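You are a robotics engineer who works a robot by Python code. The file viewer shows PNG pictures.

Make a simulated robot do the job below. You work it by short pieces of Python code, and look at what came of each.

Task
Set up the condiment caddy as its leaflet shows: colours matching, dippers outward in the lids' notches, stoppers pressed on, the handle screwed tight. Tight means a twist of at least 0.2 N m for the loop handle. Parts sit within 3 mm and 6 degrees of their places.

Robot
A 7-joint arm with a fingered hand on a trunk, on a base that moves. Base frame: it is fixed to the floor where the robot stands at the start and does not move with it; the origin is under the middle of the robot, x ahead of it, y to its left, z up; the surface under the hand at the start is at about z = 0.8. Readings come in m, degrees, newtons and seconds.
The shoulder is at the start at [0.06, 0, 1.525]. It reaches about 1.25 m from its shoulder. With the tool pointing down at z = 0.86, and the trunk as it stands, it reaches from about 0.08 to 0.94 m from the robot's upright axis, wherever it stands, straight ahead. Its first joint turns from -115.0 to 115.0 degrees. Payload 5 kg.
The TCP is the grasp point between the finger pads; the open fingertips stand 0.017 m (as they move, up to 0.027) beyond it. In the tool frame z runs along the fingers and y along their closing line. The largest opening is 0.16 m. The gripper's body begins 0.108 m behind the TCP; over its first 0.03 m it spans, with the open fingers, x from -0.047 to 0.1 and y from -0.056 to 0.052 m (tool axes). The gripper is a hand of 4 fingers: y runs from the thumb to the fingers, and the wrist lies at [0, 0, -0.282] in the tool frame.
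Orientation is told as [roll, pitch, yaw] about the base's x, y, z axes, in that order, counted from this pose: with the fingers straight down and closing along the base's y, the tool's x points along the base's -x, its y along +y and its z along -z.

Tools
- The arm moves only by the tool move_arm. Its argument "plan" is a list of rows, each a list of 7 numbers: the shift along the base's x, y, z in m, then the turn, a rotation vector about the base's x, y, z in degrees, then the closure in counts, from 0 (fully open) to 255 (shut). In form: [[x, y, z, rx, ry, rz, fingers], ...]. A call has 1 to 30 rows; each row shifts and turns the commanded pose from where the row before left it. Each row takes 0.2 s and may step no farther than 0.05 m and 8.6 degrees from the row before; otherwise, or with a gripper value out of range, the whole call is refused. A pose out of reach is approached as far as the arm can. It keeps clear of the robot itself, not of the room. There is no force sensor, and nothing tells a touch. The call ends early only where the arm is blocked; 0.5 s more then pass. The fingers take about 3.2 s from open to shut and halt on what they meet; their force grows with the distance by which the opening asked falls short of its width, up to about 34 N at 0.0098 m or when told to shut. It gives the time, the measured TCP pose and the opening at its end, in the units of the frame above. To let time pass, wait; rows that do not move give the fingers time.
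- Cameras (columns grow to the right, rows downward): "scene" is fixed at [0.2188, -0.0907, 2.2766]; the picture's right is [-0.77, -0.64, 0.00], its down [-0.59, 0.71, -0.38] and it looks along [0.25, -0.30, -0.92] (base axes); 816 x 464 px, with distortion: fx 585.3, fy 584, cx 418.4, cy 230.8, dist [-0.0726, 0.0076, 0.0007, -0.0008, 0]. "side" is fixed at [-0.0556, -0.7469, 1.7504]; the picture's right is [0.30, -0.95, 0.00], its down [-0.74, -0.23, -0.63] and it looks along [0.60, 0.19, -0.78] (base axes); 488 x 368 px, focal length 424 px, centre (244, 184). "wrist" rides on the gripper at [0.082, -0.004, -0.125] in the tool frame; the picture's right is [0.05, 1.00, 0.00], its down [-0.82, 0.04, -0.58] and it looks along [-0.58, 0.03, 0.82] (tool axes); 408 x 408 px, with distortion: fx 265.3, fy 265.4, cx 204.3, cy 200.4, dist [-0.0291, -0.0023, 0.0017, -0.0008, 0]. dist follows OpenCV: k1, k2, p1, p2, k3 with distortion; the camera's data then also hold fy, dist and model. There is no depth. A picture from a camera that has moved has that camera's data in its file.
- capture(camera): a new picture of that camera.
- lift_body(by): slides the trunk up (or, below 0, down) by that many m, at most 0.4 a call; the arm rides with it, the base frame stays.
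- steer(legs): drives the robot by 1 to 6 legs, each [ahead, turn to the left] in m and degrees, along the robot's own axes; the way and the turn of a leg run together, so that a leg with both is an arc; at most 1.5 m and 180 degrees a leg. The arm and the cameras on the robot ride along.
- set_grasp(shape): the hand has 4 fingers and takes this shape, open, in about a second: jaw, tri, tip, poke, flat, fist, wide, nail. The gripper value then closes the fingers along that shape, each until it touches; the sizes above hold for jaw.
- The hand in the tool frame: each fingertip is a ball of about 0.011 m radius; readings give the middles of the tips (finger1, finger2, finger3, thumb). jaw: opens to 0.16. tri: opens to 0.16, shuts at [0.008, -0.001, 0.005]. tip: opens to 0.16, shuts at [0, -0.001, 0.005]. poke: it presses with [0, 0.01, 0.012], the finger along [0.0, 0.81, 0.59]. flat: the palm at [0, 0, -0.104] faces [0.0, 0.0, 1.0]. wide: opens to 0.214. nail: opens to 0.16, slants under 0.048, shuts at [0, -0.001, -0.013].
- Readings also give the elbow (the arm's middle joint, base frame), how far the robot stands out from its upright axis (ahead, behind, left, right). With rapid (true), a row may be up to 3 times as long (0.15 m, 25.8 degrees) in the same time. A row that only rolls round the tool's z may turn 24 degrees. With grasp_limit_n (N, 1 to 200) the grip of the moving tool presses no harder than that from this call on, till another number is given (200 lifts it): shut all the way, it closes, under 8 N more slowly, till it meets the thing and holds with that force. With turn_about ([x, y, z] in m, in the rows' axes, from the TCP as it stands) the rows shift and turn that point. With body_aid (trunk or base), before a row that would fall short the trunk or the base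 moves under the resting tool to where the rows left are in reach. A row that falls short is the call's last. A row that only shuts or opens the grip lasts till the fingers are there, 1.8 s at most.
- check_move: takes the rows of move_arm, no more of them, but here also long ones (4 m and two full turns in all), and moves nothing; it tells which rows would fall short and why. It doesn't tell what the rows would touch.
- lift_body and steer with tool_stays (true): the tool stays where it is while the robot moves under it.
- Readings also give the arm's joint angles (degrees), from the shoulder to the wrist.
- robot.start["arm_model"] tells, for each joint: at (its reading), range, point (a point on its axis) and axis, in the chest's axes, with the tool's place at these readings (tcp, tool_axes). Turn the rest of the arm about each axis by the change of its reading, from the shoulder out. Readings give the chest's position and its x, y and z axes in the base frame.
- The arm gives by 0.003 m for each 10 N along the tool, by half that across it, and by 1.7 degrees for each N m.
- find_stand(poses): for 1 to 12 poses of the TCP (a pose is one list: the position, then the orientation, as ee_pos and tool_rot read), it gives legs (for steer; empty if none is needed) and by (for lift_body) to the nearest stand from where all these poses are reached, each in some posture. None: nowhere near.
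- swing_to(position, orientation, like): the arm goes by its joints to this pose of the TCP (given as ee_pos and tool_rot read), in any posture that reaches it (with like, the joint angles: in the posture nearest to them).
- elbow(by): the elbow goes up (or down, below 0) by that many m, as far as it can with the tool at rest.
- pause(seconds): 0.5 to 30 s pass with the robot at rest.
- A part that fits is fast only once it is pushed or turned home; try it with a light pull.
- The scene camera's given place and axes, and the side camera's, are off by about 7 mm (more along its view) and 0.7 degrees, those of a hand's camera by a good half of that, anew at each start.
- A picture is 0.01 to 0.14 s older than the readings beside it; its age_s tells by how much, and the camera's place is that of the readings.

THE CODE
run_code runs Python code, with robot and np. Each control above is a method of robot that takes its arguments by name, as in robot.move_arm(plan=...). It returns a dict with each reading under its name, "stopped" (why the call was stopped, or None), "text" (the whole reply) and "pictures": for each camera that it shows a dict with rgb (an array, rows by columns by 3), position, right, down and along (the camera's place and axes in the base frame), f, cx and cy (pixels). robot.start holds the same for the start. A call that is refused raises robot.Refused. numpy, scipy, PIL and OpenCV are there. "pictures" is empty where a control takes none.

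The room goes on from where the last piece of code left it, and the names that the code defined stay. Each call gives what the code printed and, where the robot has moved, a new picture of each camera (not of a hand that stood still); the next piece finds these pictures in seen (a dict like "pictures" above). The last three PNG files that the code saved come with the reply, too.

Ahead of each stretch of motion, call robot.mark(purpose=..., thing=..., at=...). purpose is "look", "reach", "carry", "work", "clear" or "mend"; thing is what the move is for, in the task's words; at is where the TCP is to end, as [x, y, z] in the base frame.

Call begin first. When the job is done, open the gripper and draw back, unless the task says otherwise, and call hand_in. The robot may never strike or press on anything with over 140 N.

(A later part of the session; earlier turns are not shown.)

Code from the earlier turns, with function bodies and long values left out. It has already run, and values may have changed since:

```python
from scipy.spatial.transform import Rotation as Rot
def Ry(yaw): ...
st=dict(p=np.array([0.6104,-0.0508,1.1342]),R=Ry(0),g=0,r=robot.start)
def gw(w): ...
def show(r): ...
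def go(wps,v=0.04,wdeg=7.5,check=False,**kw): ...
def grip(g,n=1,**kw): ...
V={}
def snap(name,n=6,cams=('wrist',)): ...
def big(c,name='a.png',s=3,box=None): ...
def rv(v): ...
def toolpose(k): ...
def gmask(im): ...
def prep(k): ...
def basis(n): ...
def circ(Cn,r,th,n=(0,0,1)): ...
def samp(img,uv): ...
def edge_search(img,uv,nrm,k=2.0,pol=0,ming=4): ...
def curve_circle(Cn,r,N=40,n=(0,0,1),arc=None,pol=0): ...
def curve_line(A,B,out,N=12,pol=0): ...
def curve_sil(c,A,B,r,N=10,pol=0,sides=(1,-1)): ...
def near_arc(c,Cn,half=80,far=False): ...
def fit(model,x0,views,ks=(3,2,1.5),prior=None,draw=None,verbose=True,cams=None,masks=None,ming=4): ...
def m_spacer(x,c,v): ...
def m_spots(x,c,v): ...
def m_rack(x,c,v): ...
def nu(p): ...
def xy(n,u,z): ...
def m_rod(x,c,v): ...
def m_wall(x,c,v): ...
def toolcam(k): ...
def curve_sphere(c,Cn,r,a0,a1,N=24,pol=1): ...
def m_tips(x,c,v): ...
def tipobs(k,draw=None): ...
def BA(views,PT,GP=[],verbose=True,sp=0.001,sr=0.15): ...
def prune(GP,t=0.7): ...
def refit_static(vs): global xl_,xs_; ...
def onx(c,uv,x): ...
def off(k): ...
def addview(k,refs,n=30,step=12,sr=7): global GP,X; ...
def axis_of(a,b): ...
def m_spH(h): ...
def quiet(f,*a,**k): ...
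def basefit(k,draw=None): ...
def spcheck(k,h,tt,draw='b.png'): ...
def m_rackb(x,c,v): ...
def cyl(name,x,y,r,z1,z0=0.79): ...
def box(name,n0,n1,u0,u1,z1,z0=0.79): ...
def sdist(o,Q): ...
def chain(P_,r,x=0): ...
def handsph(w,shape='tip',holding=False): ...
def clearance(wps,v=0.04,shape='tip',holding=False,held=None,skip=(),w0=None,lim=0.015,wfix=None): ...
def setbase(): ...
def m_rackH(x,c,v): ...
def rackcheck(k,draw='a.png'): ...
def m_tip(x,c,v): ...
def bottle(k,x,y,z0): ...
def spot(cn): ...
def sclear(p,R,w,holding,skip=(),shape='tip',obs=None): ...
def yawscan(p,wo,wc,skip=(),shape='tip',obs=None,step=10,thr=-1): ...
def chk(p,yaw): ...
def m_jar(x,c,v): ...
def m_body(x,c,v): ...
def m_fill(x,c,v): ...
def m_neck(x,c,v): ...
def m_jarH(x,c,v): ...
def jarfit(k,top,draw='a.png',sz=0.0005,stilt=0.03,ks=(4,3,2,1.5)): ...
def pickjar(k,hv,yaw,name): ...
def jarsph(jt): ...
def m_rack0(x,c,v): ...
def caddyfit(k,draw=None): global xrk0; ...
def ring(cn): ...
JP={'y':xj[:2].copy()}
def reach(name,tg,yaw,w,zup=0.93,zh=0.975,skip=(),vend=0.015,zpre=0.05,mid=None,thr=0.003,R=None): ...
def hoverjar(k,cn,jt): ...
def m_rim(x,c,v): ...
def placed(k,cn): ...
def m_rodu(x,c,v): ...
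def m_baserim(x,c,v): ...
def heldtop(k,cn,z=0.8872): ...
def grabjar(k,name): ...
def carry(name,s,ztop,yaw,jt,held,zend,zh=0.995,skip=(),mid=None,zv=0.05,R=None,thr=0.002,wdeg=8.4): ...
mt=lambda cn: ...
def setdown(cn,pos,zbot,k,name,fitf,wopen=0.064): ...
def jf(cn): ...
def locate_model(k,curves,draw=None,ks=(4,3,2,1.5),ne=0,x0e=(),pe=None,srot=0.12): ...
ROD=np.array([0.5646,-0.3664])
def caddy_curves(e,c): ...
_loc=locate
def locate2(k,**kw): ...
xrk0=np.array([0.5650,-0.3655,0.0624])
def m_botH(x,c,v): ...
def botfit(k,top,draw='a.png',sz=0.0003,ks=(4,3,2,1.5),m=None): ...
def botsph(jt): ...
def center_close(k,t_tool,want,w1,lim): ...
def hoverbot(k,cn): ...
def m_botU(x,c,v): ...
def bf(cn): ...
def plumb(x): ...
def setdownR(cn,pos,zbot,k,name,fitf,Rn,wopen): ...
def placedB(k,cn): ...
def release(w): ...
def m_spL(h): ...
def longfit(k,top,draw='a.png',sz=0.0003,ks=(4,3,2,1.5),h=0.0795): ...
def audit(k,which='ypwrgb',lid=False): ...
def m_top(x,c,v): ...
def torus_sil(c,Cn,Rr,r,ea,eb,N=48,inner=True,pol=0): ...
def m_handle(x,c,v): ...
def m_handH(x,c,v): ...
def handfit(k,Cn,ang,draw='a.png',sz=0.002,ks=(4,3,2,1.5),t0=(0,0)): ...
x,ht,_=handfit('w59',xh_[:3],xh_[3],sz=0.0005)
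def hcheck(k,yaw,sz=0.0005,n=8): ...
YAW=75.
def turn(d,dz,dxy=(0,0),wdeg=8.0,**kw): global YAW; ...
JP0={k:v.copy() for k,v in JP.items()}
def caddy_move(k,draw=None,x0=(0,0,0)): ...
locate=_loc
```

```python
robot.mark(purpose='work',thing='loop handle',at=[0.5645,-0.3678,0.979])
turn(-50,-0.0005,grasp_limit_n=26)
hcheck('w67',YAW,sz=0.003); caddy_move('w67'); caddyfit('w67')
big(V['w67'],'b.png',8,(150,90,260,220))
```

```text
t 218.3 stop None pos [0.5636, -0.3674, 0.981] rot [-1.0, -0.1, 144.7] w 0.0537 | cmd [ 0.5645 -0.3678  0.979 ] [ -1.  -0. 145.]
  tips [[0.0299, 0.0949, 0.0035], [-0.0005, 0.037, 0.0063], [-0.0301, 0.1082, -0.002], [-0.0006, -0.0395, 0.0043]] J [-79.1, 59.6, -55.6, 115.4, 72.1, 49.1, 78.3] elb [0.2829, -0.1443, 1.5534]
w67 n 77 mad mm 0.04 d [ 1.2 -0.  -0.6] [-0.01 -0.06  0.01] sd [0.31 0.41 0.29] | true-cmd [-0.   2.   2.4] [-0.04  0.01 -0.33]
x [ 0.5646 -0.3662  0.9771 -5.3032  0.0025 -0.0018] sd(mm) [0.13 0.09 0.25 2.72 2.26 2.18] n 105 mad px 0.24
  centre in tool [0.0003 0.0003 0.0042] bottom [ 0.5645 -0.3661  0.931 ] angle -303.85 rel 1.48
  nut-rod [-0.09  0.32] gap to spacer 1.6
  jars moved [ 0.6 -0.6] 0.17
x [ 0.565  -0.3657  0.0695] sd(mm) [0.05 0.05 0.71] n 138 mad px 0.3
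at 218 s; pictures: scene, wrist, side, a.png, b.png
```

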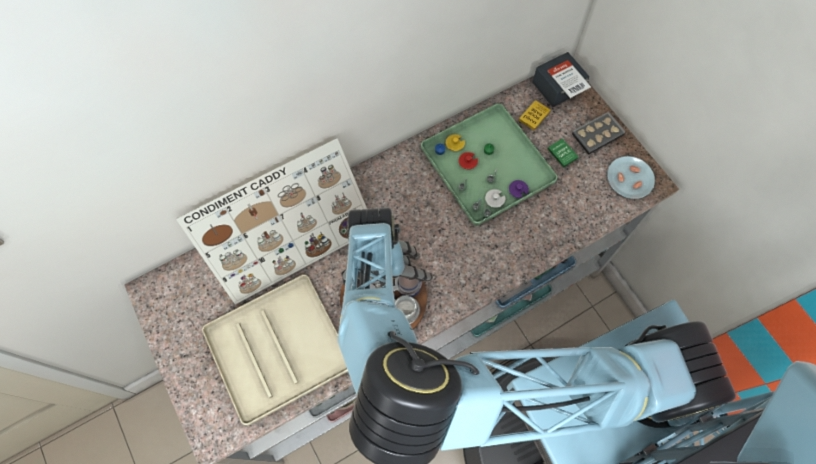

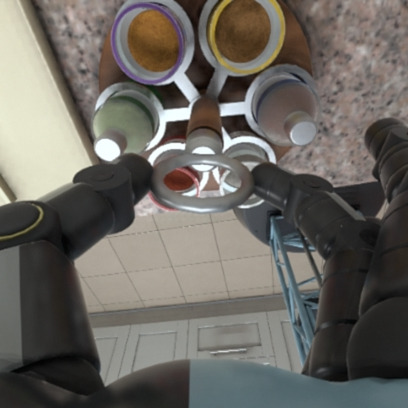

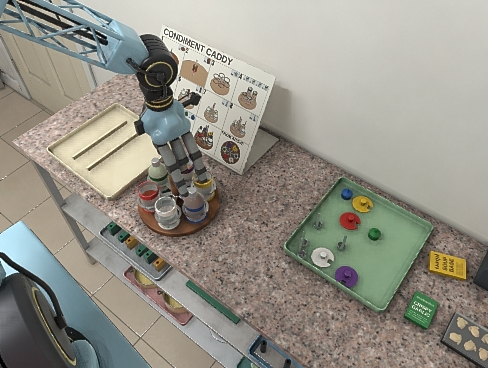

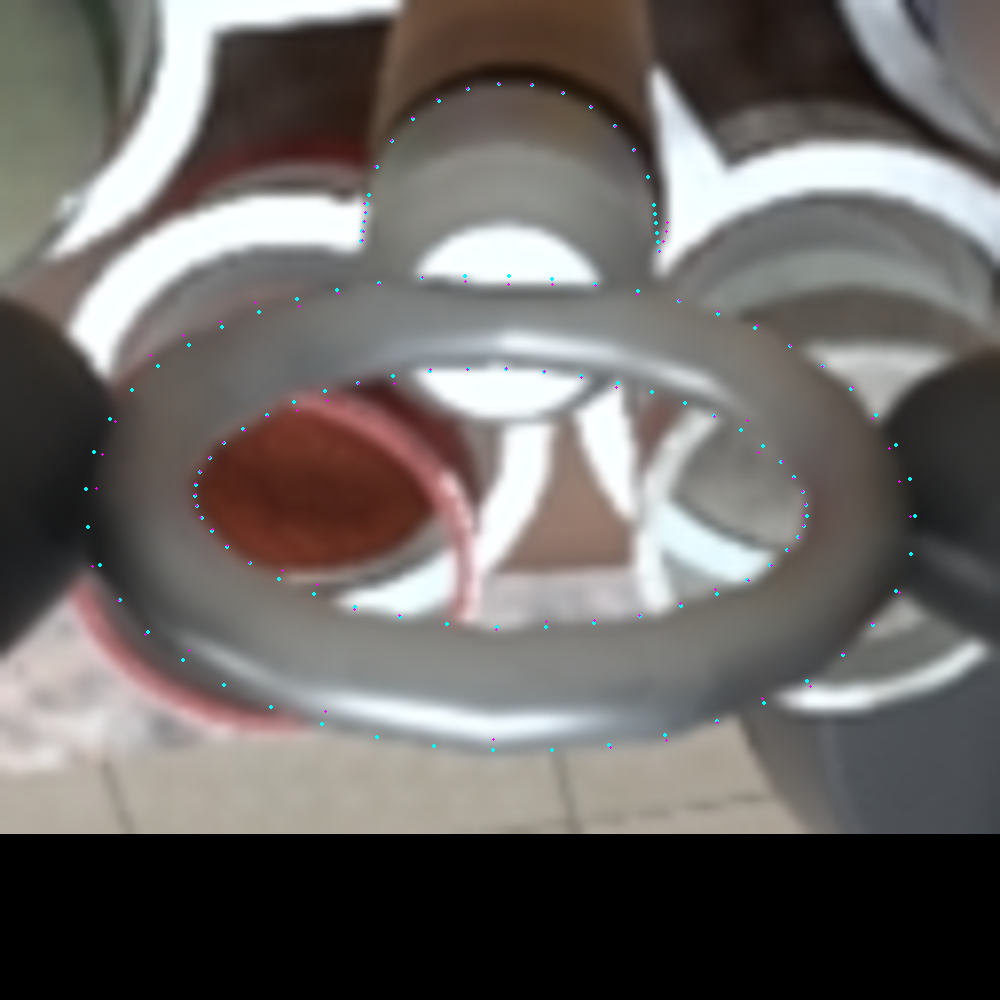

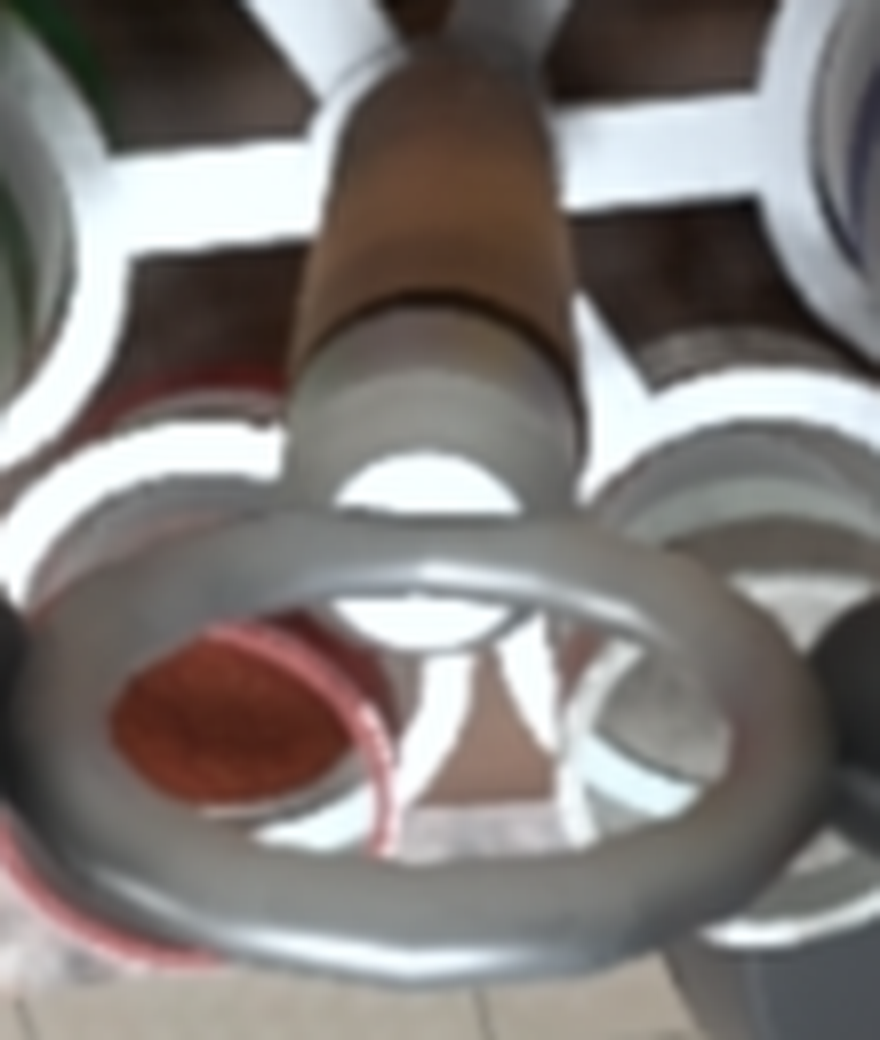

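```python
robot.mark(purpose='work',thing='loop handle',at=[0.5645,-0.3678,0.9785])
turn(-80,-0.0005)
hcheck('w68',YAW,sz=0.003); caddy_move('w68'); caddyfit('w68')
big(V['w68'],'b.png',8,(150,90,260,220)); print(st['r']['text'])
```

```text
t 220.8 stop None pos [0.5647, -0.3662, 0.9811] rot [-1.3, 0.0, 64.7] w 0.0536 | cmd [ 0.5645 -0.3678  0.9785] [-1. -0. 65.]
  tips [[0.0299, 0.0949, 0.0035], [-0.0005, 0.037, 0.0063], [-0.0301, 0.1082, -0.002], [-0.0006, -0.0395, 0.0043]] J [-84.3, 66.1, -63.1, 115.7, 77.9, 55.5, 156.5] elb [0.2668, -0.1017, 1.51]
w68 n 102 mad mm 0.1 d [-0.   1.4 -0.1] [ 0.04  0.07 -0.08] sd [0.17 0.16 0.33] | true-cmd [0.7 1.7 2.3] [-0.11 -0.37 -0.34]
x [ 0.5648 -0.3662  0.977  -6.6937 -0.0043 -0.0034] sd(mm) [0.08 0.16 0.27 3.03 2.   2.34] n 107 mad px 0.35
  centre in tool [0.0003 0.0004 0.0037] bottom [ 0.565  -0.3661  0.9309] angle -383.52 rel 1.82
  nut-rod [0.39 0.34] gap to spacer 1.5
  jars moved [-0.2 -0.4] -0.0
x [ 0.5649 -0.3659  0.0687] sd(mm) [0.04 0.05 0.61] n 154 mad px 0.21
time_s: 220.8
ee_pos: [0.5647, -0.3662, 0.9811]
tool_rot: [-1.3, 0.0, 64.7]
grip_width: 0.0536
shape: tip
fingertips: [[0.0299, 0.0949, 0.0035], [-0.0005, 0.037, 0.0063], [-0.0301, 0.1082, -0.002], [-0.0006, -0.0395, 0.0043]]
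joint angles: [-84.3, 66.1, -63.1, 115.7, 77.9, 55.5, 156.5]
elbow: [0.2668, -0.1017, 1.51]
joints allow a turn about the tool's z of: [10.0, -360.0]
trunk travel left (down, up): [-0.679, 0.311]
robot x, y, heading: [-0.0676, -0.4462, -26.3]
stands out: [0.617, 0.31, 0.548, 0.35]
chest position: [-0.0674, -0.4458, 1.3232]
chest axes: [[0.8939, -0.4483, 0.0], [0.4483, 0.8939, -0.0004], [0.0002, 0.0004, 1.0]]
at 221 s; pictures: scene, wrist, side, a.png, b.png
```

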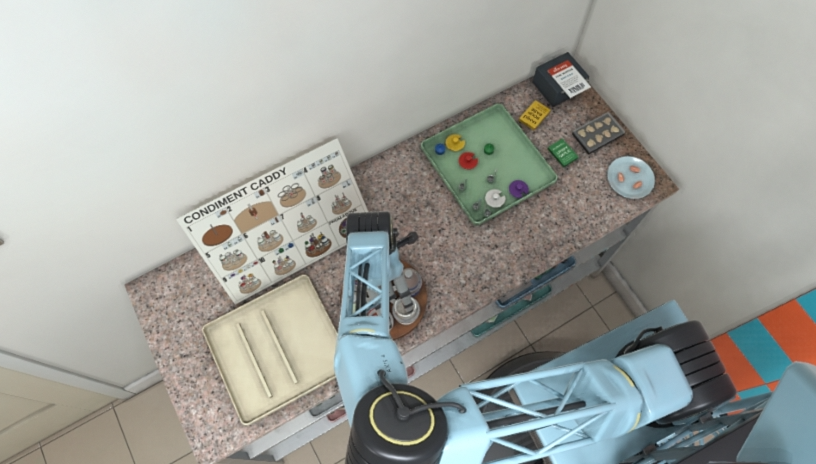

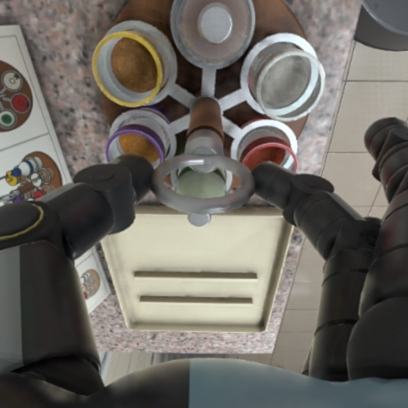

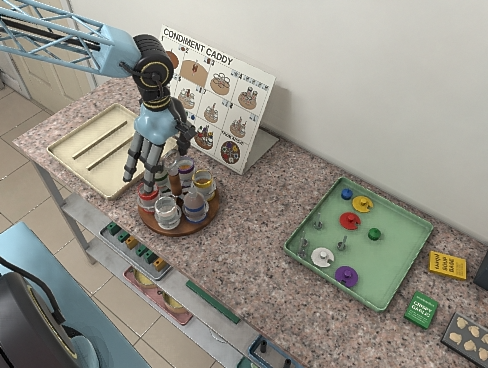

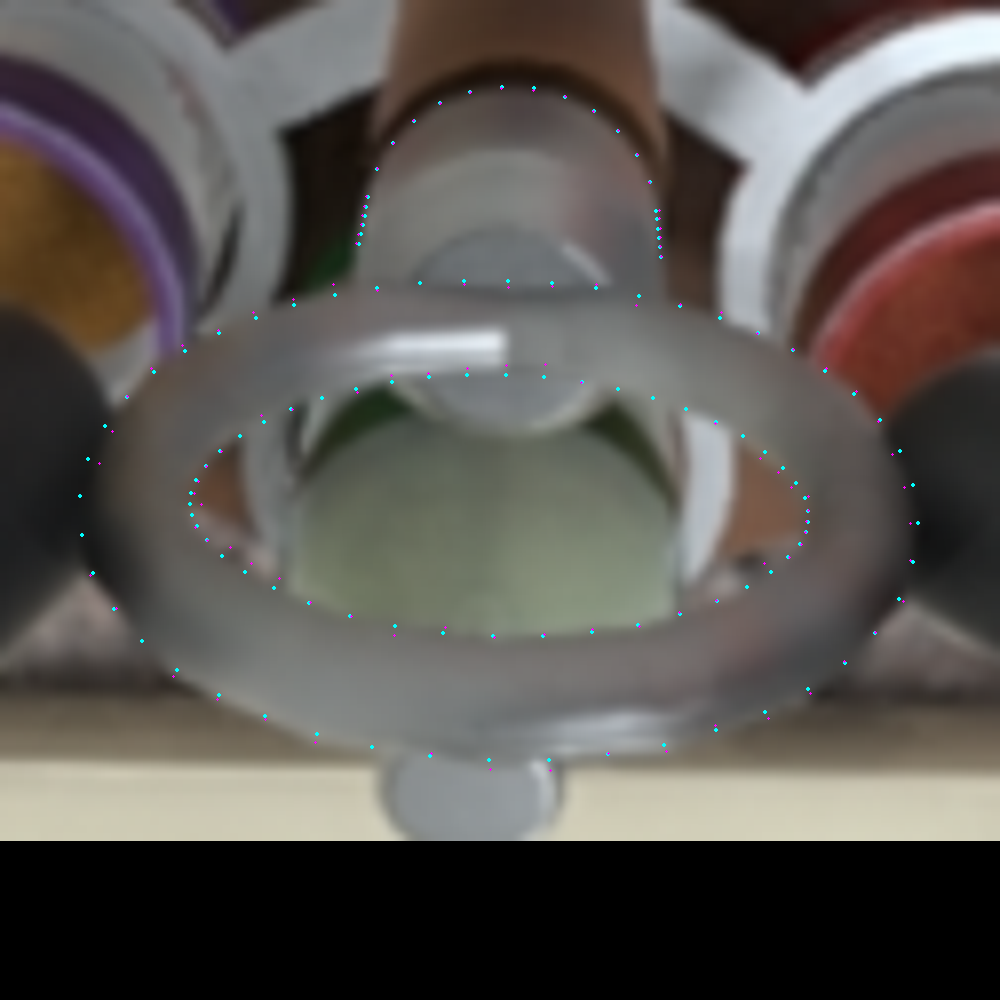

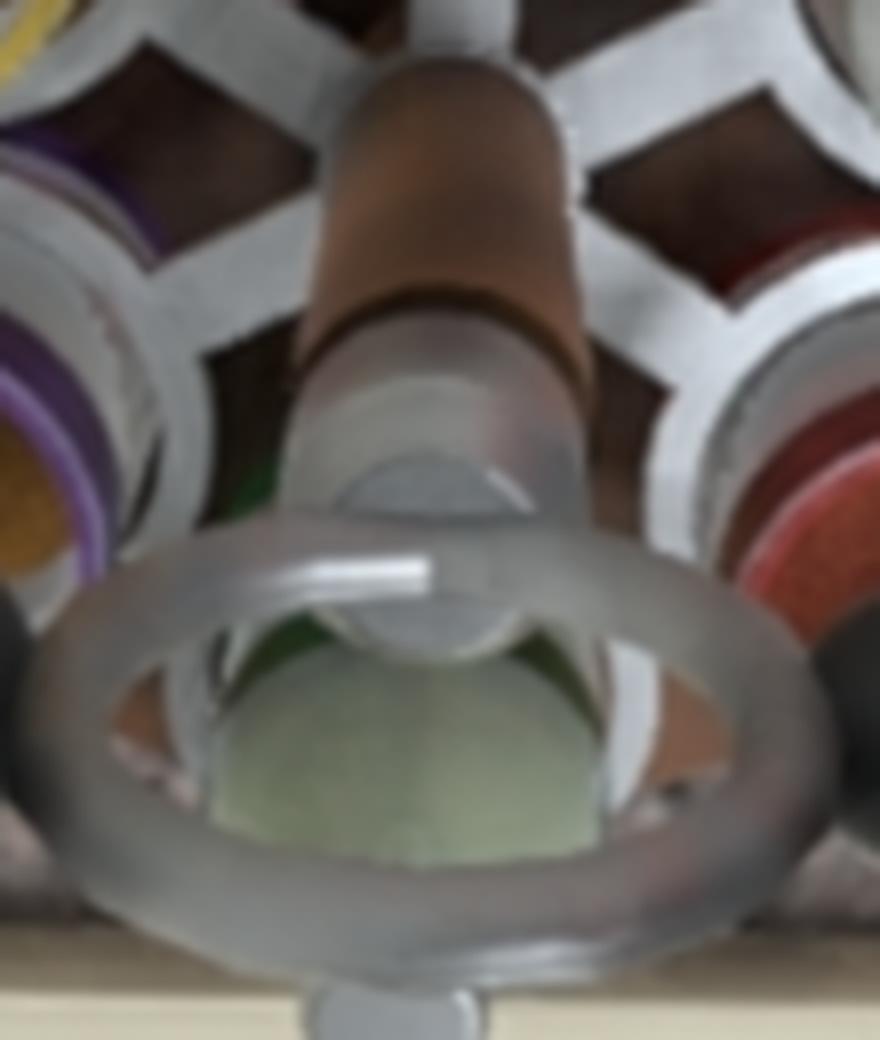

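```python
robot.mark(purpose='reach',thing='loop handle',at=[0.5645,-0.367,0.981])
release(0.078)
ax=-st['R'][:,2]
rows=[[0,0,0,*(ax*22.5),float(st['g'])] for i in range(16)]
rows=[[float(t) for t in r] for r in rows]
print(robot.check_move(plan=rows)['text'])
r=robot.move_arm(plan=rows); st['r']=r; show(r); YAW+=360; print(YAW)
hcheck('w69',YAW,sz=0.003)
```

```text
t 221.6 stop None pos [0.5648, -0.3665, 0.9815] rot [-1.2, 0.1, 64.7] w 0.0553 | cmd [ 0.5645 -0.3678  0.9785] [-1. -0. 65.]
  tips [[0.0301, 0.0946, 0.0058], [0.0003, 0.0381, 0.0058], [-0.0303, 0.1028, 0.0002], [-0.0003, -0.0401, 0.0045]] J [-84.2, 66.1, -63.1, 115.6, 77.8, 55.6, 156.6] elb [0.2646, -0.1041, 1.5076]
t 223.3 stop None pos [0.5645, -0.3675, 0.9808] rot [-1.3, 0.0, 65.0] w 0.0773 | cmd [ 0.5645 -0.3678  0.9785] [-1. -0. 65.]
  tips [[0.0296, 0.1246, -0.0135], [0.0001, 0.0486, 0.0063], [-0.0305, 0.1228, -0.0135], [0.0006, -0.0516, 0.0044]] J [-84.1, 66.1, -63.0, 115.6, 77.8, 55.5, 156.3] elb [0.2646, -0.1041, 1.5076]
every row is in reach
fingertips at the last pose, as now bent (base frame): [[0.439, -0.343, 0.992], [0.52, -0.347, 0.973], [0.465, -0.289, 0.991], [0.612, -0.39, 0.977]]
t 227.3 stop None pos [0.5638, -0.3687, 0.9808] rot [-0.9, 0.0, 65.3] w 0.0774 | cmd [ 0.5645 -0.3678  0.9785] [-1. -0. 65.]
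  tips [[0.0303, 0.123, -0.0126], [0.0001, 0.0486, 0.0063], [-0.0303, 0.1218, -0.0137], [0.0006, -0.0516, 0.0044]] J [-39.0, 41.5, -2.3, 115.4, 2.4, 22.4, -147.0] elb [0.3404, -0.3985, 1.6705]
65.0
w69 n 100 mad mm 0.13 d [ 0.6 -0.2  1.1] [-0.06  0.02 -0.06] sd [0.17 0.16 0.34] | true-cmd [ 0.2 -0.1  1.3] [-0.12  0.13  0.36]
x [ 0.5646 -0.3656  0.9761 -0.4299 -0.0127 -0.0003] sd(mm) [0.06 0.14 0.24 2.72 1.91 2.23] n 103 mad px 0.21
  centre in tool [-0.002   0.0012  0.0035] bottom [ 0.5651 -0.3656  0.9301] angle -24.63 rel 0.0
  nut-rod [0.54 0.77] gap to spacer 0.7
at 227 s; pictures: scene, wrist, side, a.png
```

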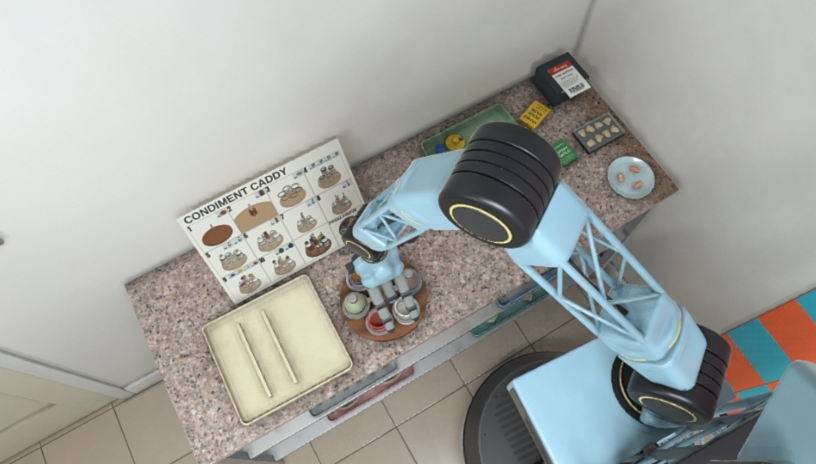

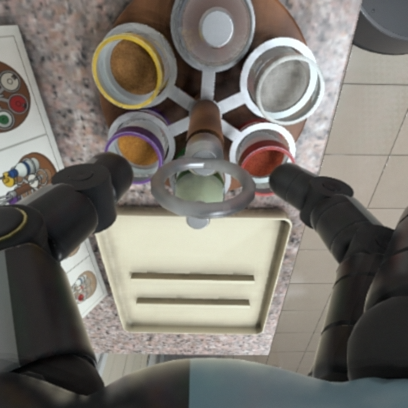

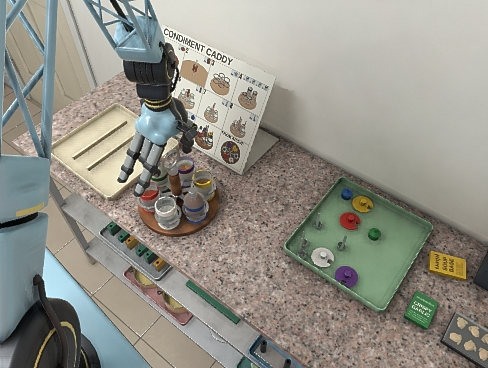

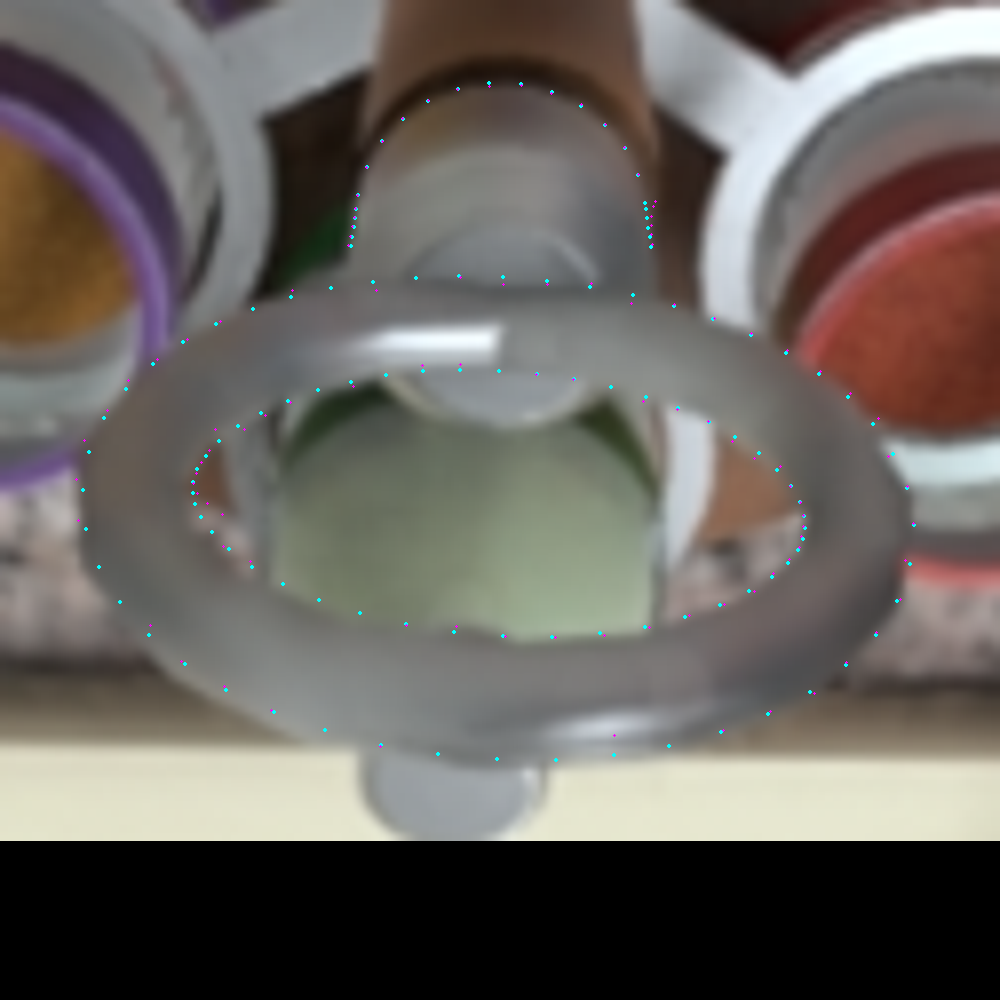

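```python
go([(np.array([0.5645,-0.3661,0.9795]),Ry(65),gw(0.068))],v=0.004)
grip(255,grasp_limit_n=26)
hcheck('w70',YAW,sz=0.003)
robot.mark(purpose='work',thing='loop handle',at=[0.5645,-0.3661,0.978])
turn(-70,-0.0015)
hcheck('w71',YAW,sz=0.003); caddy_move('w71'); caddyfit('w71')
big(V['w71'],'b.png',8,(150,90,260,220))
```

```text
t 228.0 stop None pos [0.5657, -0.3659, 0.9803] rot [0.1, 0.2, 65.1] w 0.0728 | cmd [ 0.5645 -0.3661  0.9795] [ 0.  0. 65.]
  tips [[0.0302, 0.1189, -0.009], [0.0006, 0.0464, 0.0063], [-0.03, 0.1211, -0.0108], [-0.0001, -0.0501, 0.0044]] J [-38.3, 41.7, -1.7, 114.7, 2.8, 23.9, -147.3] elb [0.3415, -0.3967, 1.6692]
t 229.5 stop None pos [0.5659, -0.3658, 0.9801] rot [0.1, 0.1, 65.2] w 0.0537 | cmd [ 0.5645 -0.3661  0.9795] [ 0.  0. 65.]
  tips [[0.0297, 0.1103, -0.0031], [-0.0002, 0.0361, 0.0057], [-0.0303, 0.1118, -0.0047], [0.0, -0.0401, 0.0042]] J [-38.4, 41.7, -1.7, 114.7, 2.8, 23.8, -147.2] elb [0.3415, -0.3967, 1.6692]
w70 n 102 mad mm 0.11 d [0.6 0.1 0.3] [ 0.02 -0.07 -0.05] sd [0.17 0.15 0.33] | true-cmd [0.3 0.3 0.7] [-0.03  0.17  0.07]
x [ 0.5648 -0.3661  0.9767 -0.4155 -0.0062 -0.0021] sd(mm) [0.06 0.14 0.24 2.91 2.07 2.2 ] n 114 mad px 0.36
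  centre in tool [ 0.0002 -0.      0.0034] bottom [ 0.5651 -0.366   0.9306] angle -23.8 rel 1.13
  nut-rod [0.46 0.45] gap to spacer 1.2
t 231.9 stop None pos [0.5657, -0.3663, 0.98] rot [-0.1, -0.1, -5.5] w 0.0535 | cmd [ 0.5645 -0.3661  0.978 ] [ 0.  0. -5.]
  tips [[0.03, 0.0948, 0.0044], [-0.0002, 0.0361, 0.0057], [-0.0295, 0.0945, 0.0051], [0.0, -0.0401, 0.0042]] J [-51.1, 43.3, -17.4, 114.7, 27.8, 26.0, -98.3] elb [0.3303, -0.3326, 1.6598]
w71 n 139 mad mm 0.04 d [0.2 0.6 0. ] [-0.01  0.06  0.28] sd [0.26 0.19 0.18] | true-cmd [0.8 0.1 1.5] [ 0.    0.03 -0.42]
x [ 0.5653 -0.3663  0.9765 -1.6447 -0.0049  0.0017] sd(mm) [0.14 0.05 0.22 2.85 2.17 2.2 ] n 103 mad px 0.28
  centre in tool [-0.0001 -0.0003  0.003 ] bottom [ 0.5656 -0.3664  0.9304] angle -94.23 rel 1.19
  nut-rod [0.95 0.03] gap to spacer 1.0
  jars moved [-0.1 -0. ] -0.09
x [ 0.565  -0.3659  0.0694] sd(mm) [0.05 0.05 0.67] n 142 mad px 0.3
at 232 s; pictures: scene, wrist, side, a.png, b.png
```

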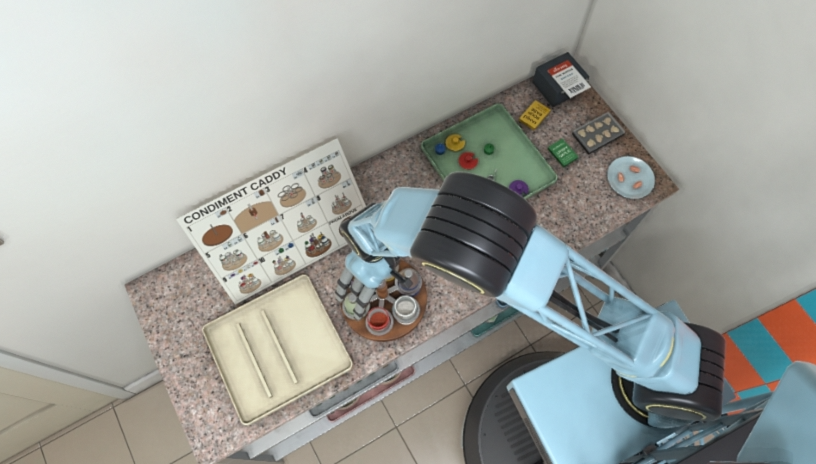

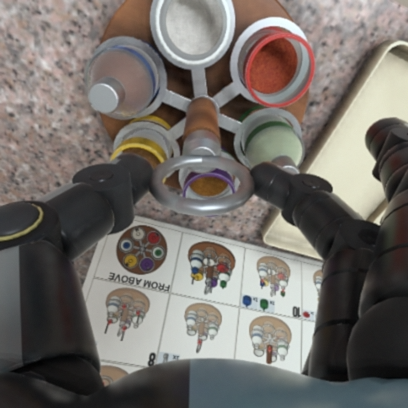

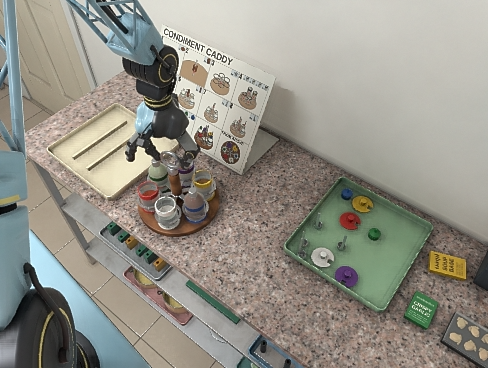

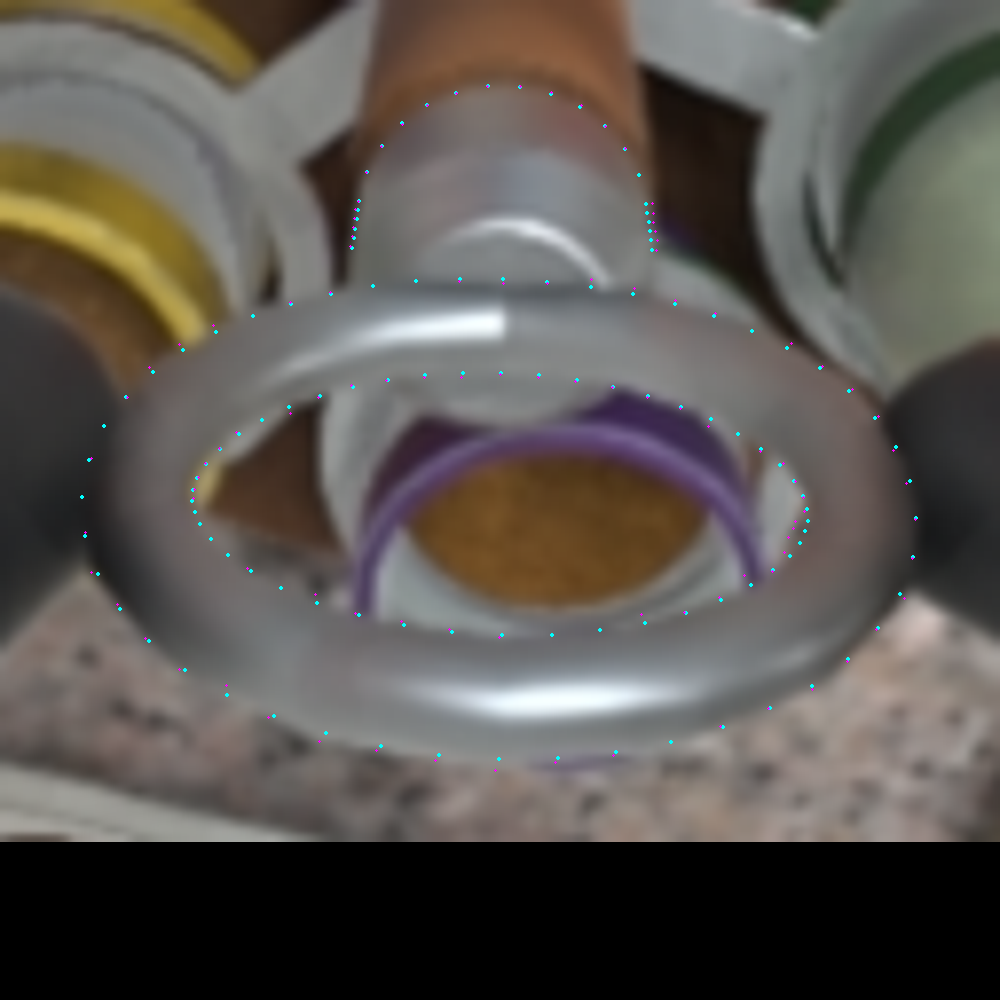

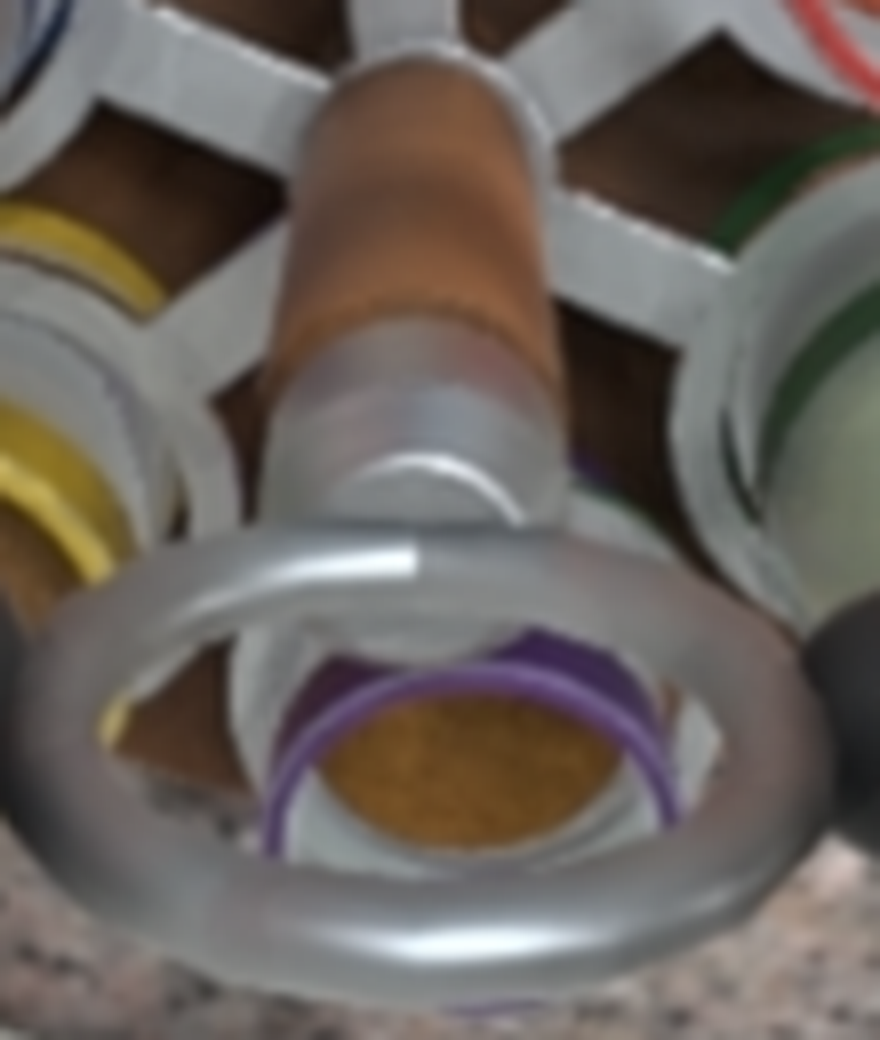

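```python
def hstate(k):
    snap(k,n=5); quiet(locate,k); p,R=toolpose(k)
    x,h2,bot=quiet(handfit,k,p+R@ht,np.radians(YAW-89.5),sz=0.003)
    ty=np.degrees(np.arctan2(R[1,1],R[0,1])); rel=(np.degrees(x[3])-ty+90)%180-90
    cm=quiet(caddy_move,k); rk=quiet(fit,m_rack0,xrk0,[k],ks=(4,3,2,1.5),ming=2)
    e=np.degrees(Rot.from_matrix(R@V[k]['cR'].T).as_rotvec())
    print(k,'YAW',YAW,'rel %.2f gap %.1f'%(rel,(bot[2]-0.9294)*1000),'jars',(cm[:2]*1000).round(1),np.degrees(cm[2]).round(2),'rack %.2f'%np.degrees(rk[2]-0.0695),'true-cmd',((p-V[k]['cp'])*1000).round(1),e.round(2),'tips',V[k]['tips'][[1,3],0].round(4),'h',h2.round(4))
    return rel,np.degrees(cm[2]),np.degrees(rk[2]-0.0695)
robot.mark(purpose='work',thing='loop handle',at=[0.5645,-0.3661,0.975])
for i in range(6):
    turn(-22,-0.0018 if i==0 else -0.00015)
    rel,cj,cr=hstate('w%d'%(72+i)); last='w%d'%(72+i)
    if rel>3 or abs(cj)>0.8 or abs(cr)>0.8: break
big(V[last],'b.png',8,(150,90,260,220))
```

```text
t 233.0 stop None pos [0.5653, -0.3669, 0.9789] rot [0.1, 0.0, -27.3] w 0.0535 | cmd [ 0.5645 -0.3661  0.9762] [  0.   0. -27.]
  tips [[0.03, 0.0948, 0.0044], [-0.0002, 0.0361, 0.0057], [-0.0295, 0.0945, 0.0051], [0.0002, -0.0394, 0.0049]] J [-55.4, 44.4, -22.8, 114.8, 35.8, 27.6, -83.3] elb [0.3214, -0.3032, 1.6516]
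w72 YAW -27.0 rel 1.28 gap 0.6 jars [0.  0.1] -0.13 rack -0.08 true-cmd [ 0.9 -0.1  2.8] [ 0.03 -0.11 -0.35] tips [-0.0002  0.0002] h [-0.0008 -0.      0.0029]
t 234.1 stop None pos [0.5654, -0.367, 0.9789] rot [0.3, 0.2, -49.4] w 0.0535 | cmd [ 0.5645 -0.3661  0.976 ] [  0.   0. -49.]
  tips [[0.03, 0.0948, 0.0044], [-0.0002, 0.0361, 0.0057], [-0.0295, 0.0945, 0.0051], [0.0002, -0.0394, 0.0049]] J [-59.1, 45.7, -27.7, 114.8, 42.7, 29.7, -67.0] elb [0.3182, -0.2816, 1.6455]
w73 YAW -49.0 rel 1.73 gap 0.5 jars [-0.4  0.2] -0.17 rack -0.01 true-cmd [ 0.6 -0.2  2.8] [ 0.12 -0.26 -0.07] tips [-0.0002  0.0002] h [-0.0005  0.      0.0029]
t 235.2 stop None pos [0.5653, -0.367, 0.9788] rot [0.2, 0.0, -71.3] w 0.0535 | cmd [ 0.5645 -0.3661  0.9759] [  0.   0. -71.]
  tips [[0.03, 0.0948, 0.0044], [-0.0002, 0.0361, 0.0057], [-0.0295, 0.0945, 0.0051], [0.0002, -0.0394, 0.0049]] J [-63.1, 47.3, -32.7, 114.9, 48.5, 32.1, -49.5] elb [0.3174, -0.2583, 1.6367]
w74 YAW -71.0 rel -1.28 gap -1.8 jars [-1.1 -0.5] -0.22 rack -0.00 true-cmd [ 0.4 -0.3  2.8] [ 0.12 -0.16 -0.12] tips [-0.0002  0.0002] h [-0.0012  0.0008  0.005 ]
t 236.4 stop None pos [0.5652, -0.3674, 0.9787] rot [0.3, 0.2, -93.1] w 0.0535 | cmd [ 0.5645 -0.3661  0.9758] [  0.   0. -93.]
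  tips [[0.03, 0.0948, 0.0044], [-0.0002, 0.0361, 0.0057], [-0.0295, 0.0945, 0.0051], [0.0002, -0.0394, 0.0049]] J [-66.4, 49.2, -37.1, 114.9, 54.0, 34.6, -31.8] elb [0.31, -0.2367, 1.6252]
w75 YAW -93.0 rel 1.29 gap 0.1 jars [0.1 0.4] -0.17 rack -0.08 true-cmd [ 0.3 -0.5  2.7] [ 0.24 -0.2  -0.18] tips [-0.0002  0.0002] h [-0.0003  0.      0.0029]
t 237.6 stop None pos [0.565, -0.3673, 0.9787] rot [0.2, 0.0, -115.3] w 0.0535 | cmd [ 0.5645 -0.3661  0.9756] [   0.    0. -115.]
  tips [[0.03, 0.0948, 0.0044], [-0.0002, 0.0361, 0.0057], [-0.0295, 0.0945, 0.0051], [0.0002, -0.0394, 0.0049]] J [-69.6, 51.1, -41.4, 114.9, 57.9, 37.3, -12.4] elb [0.3052, -0.2137, 1.6119]
w76 YAW -115.0 rel 1.52 gap 0.6 jars [0.1 0.1] -0.24 rack -0.03 true-cmd [ 0.1 -0.4  3. ] [-0.04 -0.21 -0.28] tips [-0.0002  0.0002] h [-0.0001  0.      0.0025]
t 238.7 stop None pos [0.5638, -0.3674, 0.9792] rot [0.3, 0.4, -136.9] w 0.0535 | cmd [ 0.5645 -0.3661  0.9755] [   0.    0. -137.]
  tips [[0.03, 0.0948, 0.0044], [-0.0002, 0.0361, 0.0057], [-0.0295, 0.0945, 0.0051], [0.0002, -0.0394, 0.0049]] J [-72.5, 53.0, -45.3, 115.1, 62.1, 39.8, 6.3] elb [0.2983, -0.1973, 1.6009]
w77 YAW -137.0 rel 1.42 gap 0.3 jars [0.4 0.2] -0.33 rack 0.02 true-cmd [ 0.1 -0.2  2.8] [ 0.01 -0.45  0.21] tips [-0.0002  0.0002] h [-0.0003  0.0001  0.0024]
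at 239 s; pictures: scene, wrist, side, a.png, b.png
```

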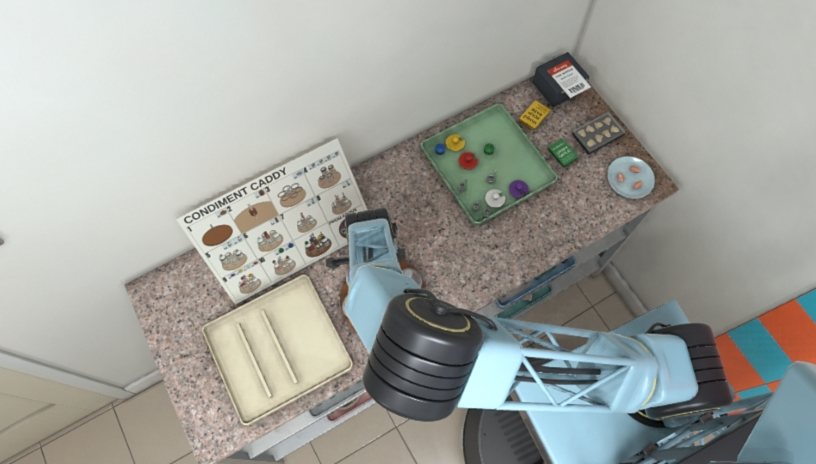

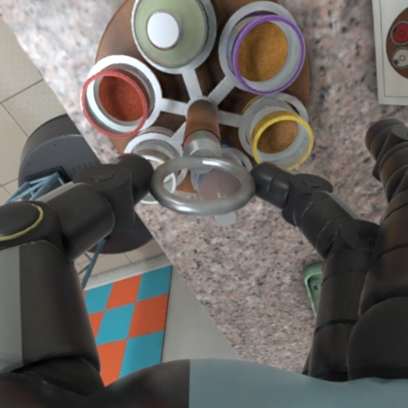

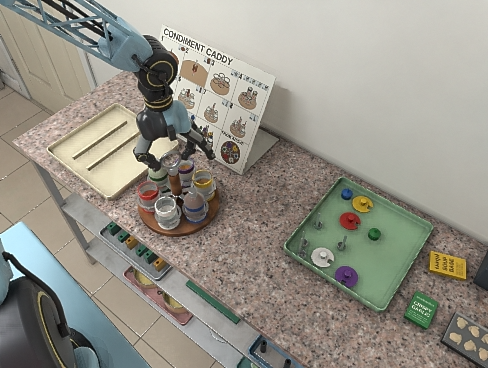

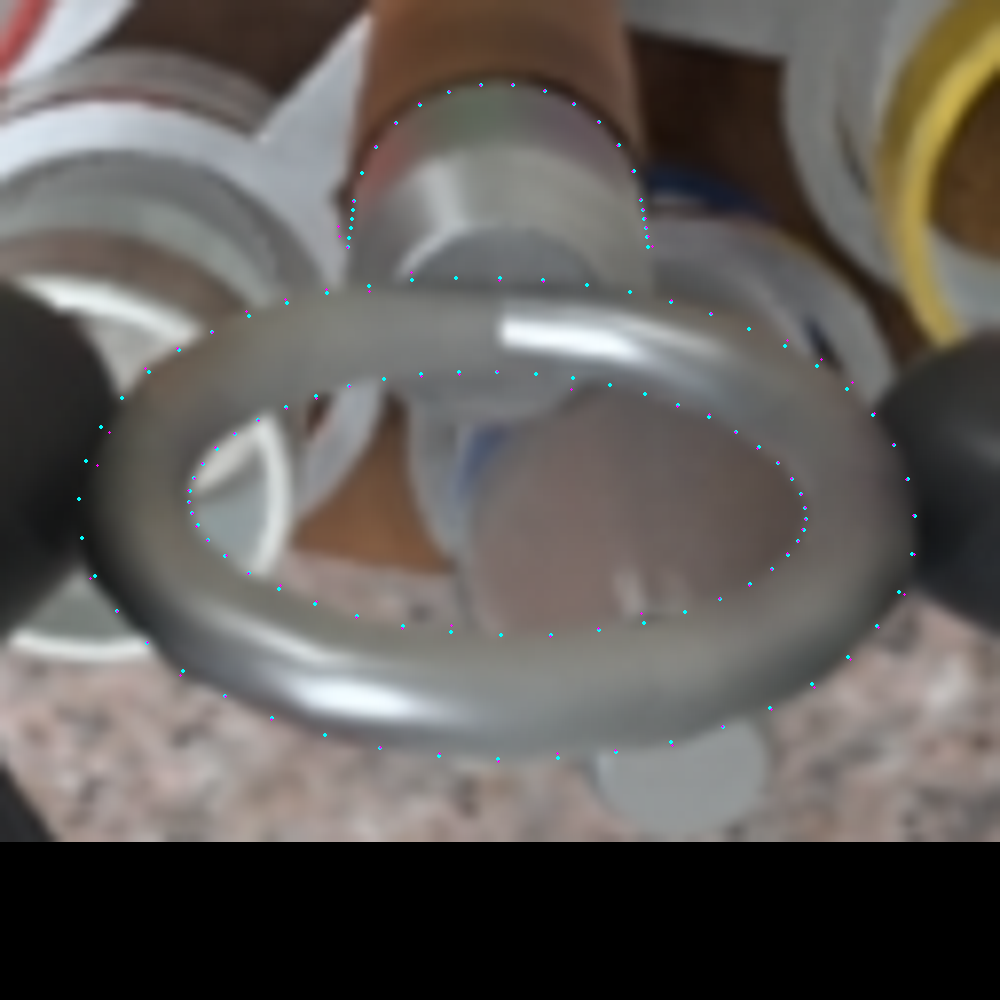

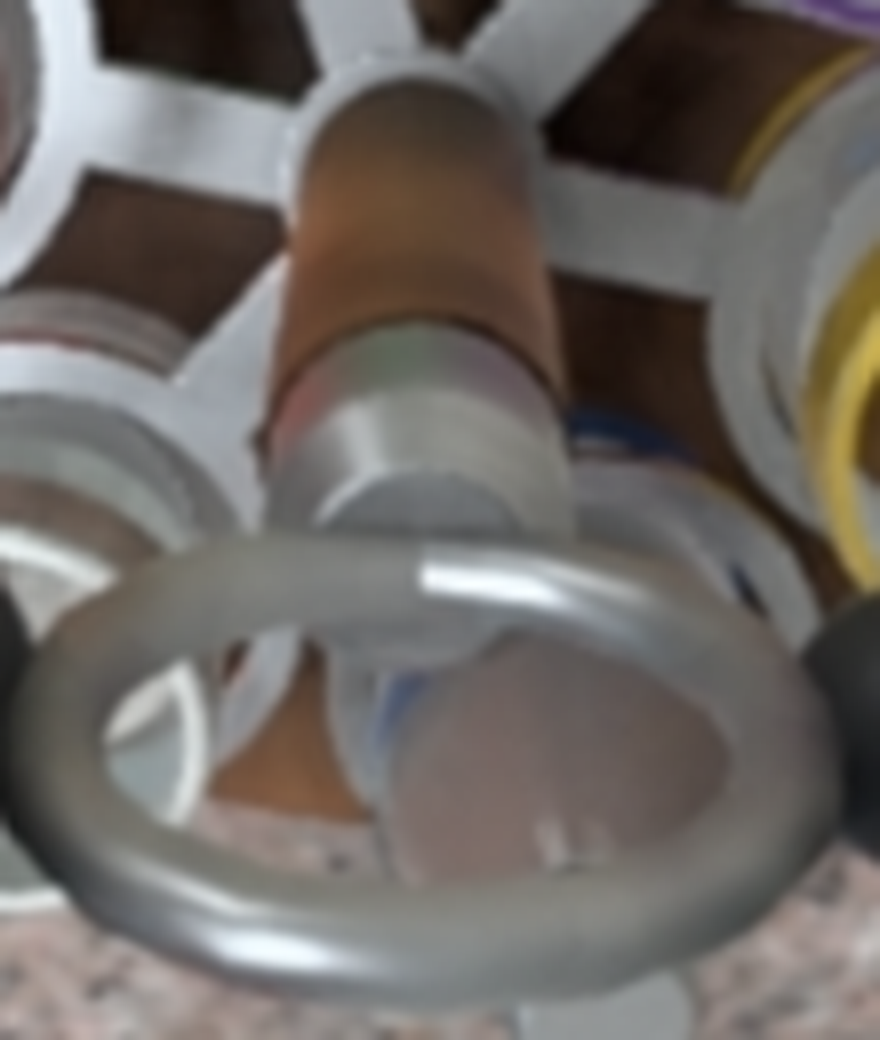

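```python
for i in range(7):
    turn(-18,-0.0001)
    last='w%d'%(78+i); rel,cj,cr=hstate(last)
    if rel>3 or abs(cj)>1.0 or abs(cr)>0.8: break
big(V[last],'b.png',8,(150,90,260,220))
```

```text
t 239.7 stop None pos [0.5637, -0.3674, 0.9791] rot [0.0, 0.0, -155.1] w 0.053 | cmd [ 0.5645 -0.3661  0.9754] [   0.    0. -155.]
  tips [[0.03, 0.0948, 0.0044], [-0.0002, 0.0361, 0.0057], [-0.0295, 0.0945, 0.0051], [0.0002, -0.0394, 0.0049]] J [-74.4, 54.9, -48.2, 114.9, 64.4, 42.5, 23.2] elb [0.2965, -0.1795, 1.5844]
w78 YAW -155.0 rel 1.48 gap 0.1 jars [0.4 0.1] -0.07 rack 0.01 true-cmd [-0.1 -0.2  2.7] [-0.04 -0.09 -0.04] tips [-0.0002  0.0002] h [-0.0002  0.0002  0.0025]
t 240.7 stop None pos [0.5637, -0.3671, 0.9791] rot [0.1, 0.0, -173.1] w 0.053 | cmd [ 0.5645 -0.3661  0.9753] [   0.    0. -173.]
  tips [[0.03, 0.0948, 0.0044], [-0.0002, 0.0361, 0.0057], [-0.0295, 0.0945, 0.0051], [0.0002, -0.0394, 0.0049]] J [-76.2, 56.7, -50.7, 114.7, 66.6, 44.8, 40.1] elb [0.2896, -0.1671, 1.5775]
w79 YAW -173.0 rel 1.61 gap 0.3 jars [0.4 0. ] -0.14 rack -0.09 true-cmd [0.2 0.2 2.7] [-0.12  0.13 -0.18] tips [-0.0002  0.0002] h [-0.0001  0.0003  0.0022]
t 241.9 stop None pos [0.5633, -0.367, 0.9791] rot [0.2, 0.3, 168.8] w 0.053 | cmd [ 0.5645 -0.3661  0.9752] [  0.   0. 169.]
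  tips [[0.03, 0.0948, 0.0044], [-0.0002, 0.0361, 0.0057], [-0.0295, 0.0945, 0.0051], [0.0002, -0.0394, 0.0049]] J [-78.2, 58.6, -53.6, 115.0, 69.4, 46.9, 56.5] elb [0.2857, -0.1468, 1.5619]
w80 YAW -191.0 rel 1.65 gap 0.2 jars [0.3 0.1] 0.06 rack 0.07 true-cmd [-0.4  0.3  2.8] [-0.25 -0.2  -0.22] tips [-0.0002  0.0002] h [0.0002 0.0002 0.0022]
t 242.9 stop None pos [0.5636, -0.367, 0.9789] rot [-0.1, 0.3, 151.0] w 0.053 | cmd [ 0.5645 -0.3661  0.9751] [  0.   0. 151.]
  tips [[0.03, 0.0948, 0.0044], [-0.0002, 0.0361, 0.0057], [-0.0295, 0.0945, 0.0051], [0.0002, -0.0394, 0.0049]] J [-79.3, 60.0, -55.3, 115.0, 71.2, 48.5, 73.3] elb [0.2821, -0.1417, 1.5549]
w81 YAW -209.0 rel 2.38 gap 0.3 jars [ 0.3 -0.2] 0.11 rack 0.04 true-cmd [-0.2  0.1  3.1] [-0.16 -0.34 -0.01] tips [-0.0002  0.0002] h [-0.      0.0003  0.0024]
t 244.0 stop None pos [0.5638, -0.3659, 0.9789] rot [-0.1, 0.2, 132.7] w 0.0528 | cmd [ 0.5645 -0.3661  0.975 ] [  0.   0. 133.]
  tips [[0.03, 0.0948, 0.0044], [-0.0002, 0.0361, 0.0057], [-0.0295, 0.0945, 0.0051], [0.0002, -0.0394, 0.0049]] J [-80.4, 61.6, -57.2, 114.9, 72.8, 50.6, 90.8] elb [0.282, -0.1279, 1.5413]
w82 YAW -227.0 rel 1.29 gap -1.1 jars [0.2 0. ] 0.03 rack -0.18 true-cmd [0.  0.1 2.4] [-0.04 -0.17 -0.35] tips [-0.0002  0.0002] h [-0.0005  0.0005  0.003 ]
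t 245.2 stop None pos [0.5638, -0.3655, 0.9787] rot [0.2, 0.4, 115.0] w 0.0528 | cmd [ 0.5645 -0.3661  0.9749] [  0.   0. 115.]
  tips [[0.03, 0.0948, 0.0044], [-0.0002, 0.0361, 0.0057], [-0.0295, 0.0945, 0.0051], [0.0002, -0.0394, 0.0049]] J [-81.7, 63.5, -59.3, 114.7, 74.1, 52.8, 108.3] elb [0.2791, -0.1186, 1.5276]
w83 YAW -245.0 rel 1.73 gap -0.1 jars [-0.2 -1.2] -0.08 rack -0.04 true-cmd [-0.   0.8  2.3] [-0.41 -0.01 -0.1 ] tips [-0.0002  0.0002] h [0.0003 0.0001 0.0018]
t 246.2 stop None pos [0.5641, -0.3657, 0.9788] rot [0.4, 0.2, 97.1] w 0.0532 | cmd [ 0.5645 -0.3661  0.9748] [ 0.  0. 97.]
  tips [[0.03, 0.0948, 0.0044], [-0.0002, 0.0361, 0.0057], [-0.0295, 0.0945, 0.0051], [0.0002, -0.0394, 0.0049]] J [-82.3, 64.7, -60.7, 114.5, 75.1, 54.5, 125.8] elb [0.2764, -0.1138, 1.5187]
w84 YAW -263.0 rel 1.92 gap -0.4 jars [ 0.1 -0.5] -0.25 rack -0.05 true-cmd [0.3 0.3 2.4] [-0.27  0.23  0.05] tips [-0.0002  0.0002] h [-0.0002  0.      0.0021]
at 246 s; pictures: scene, wrist, side, a.png, b.png
```

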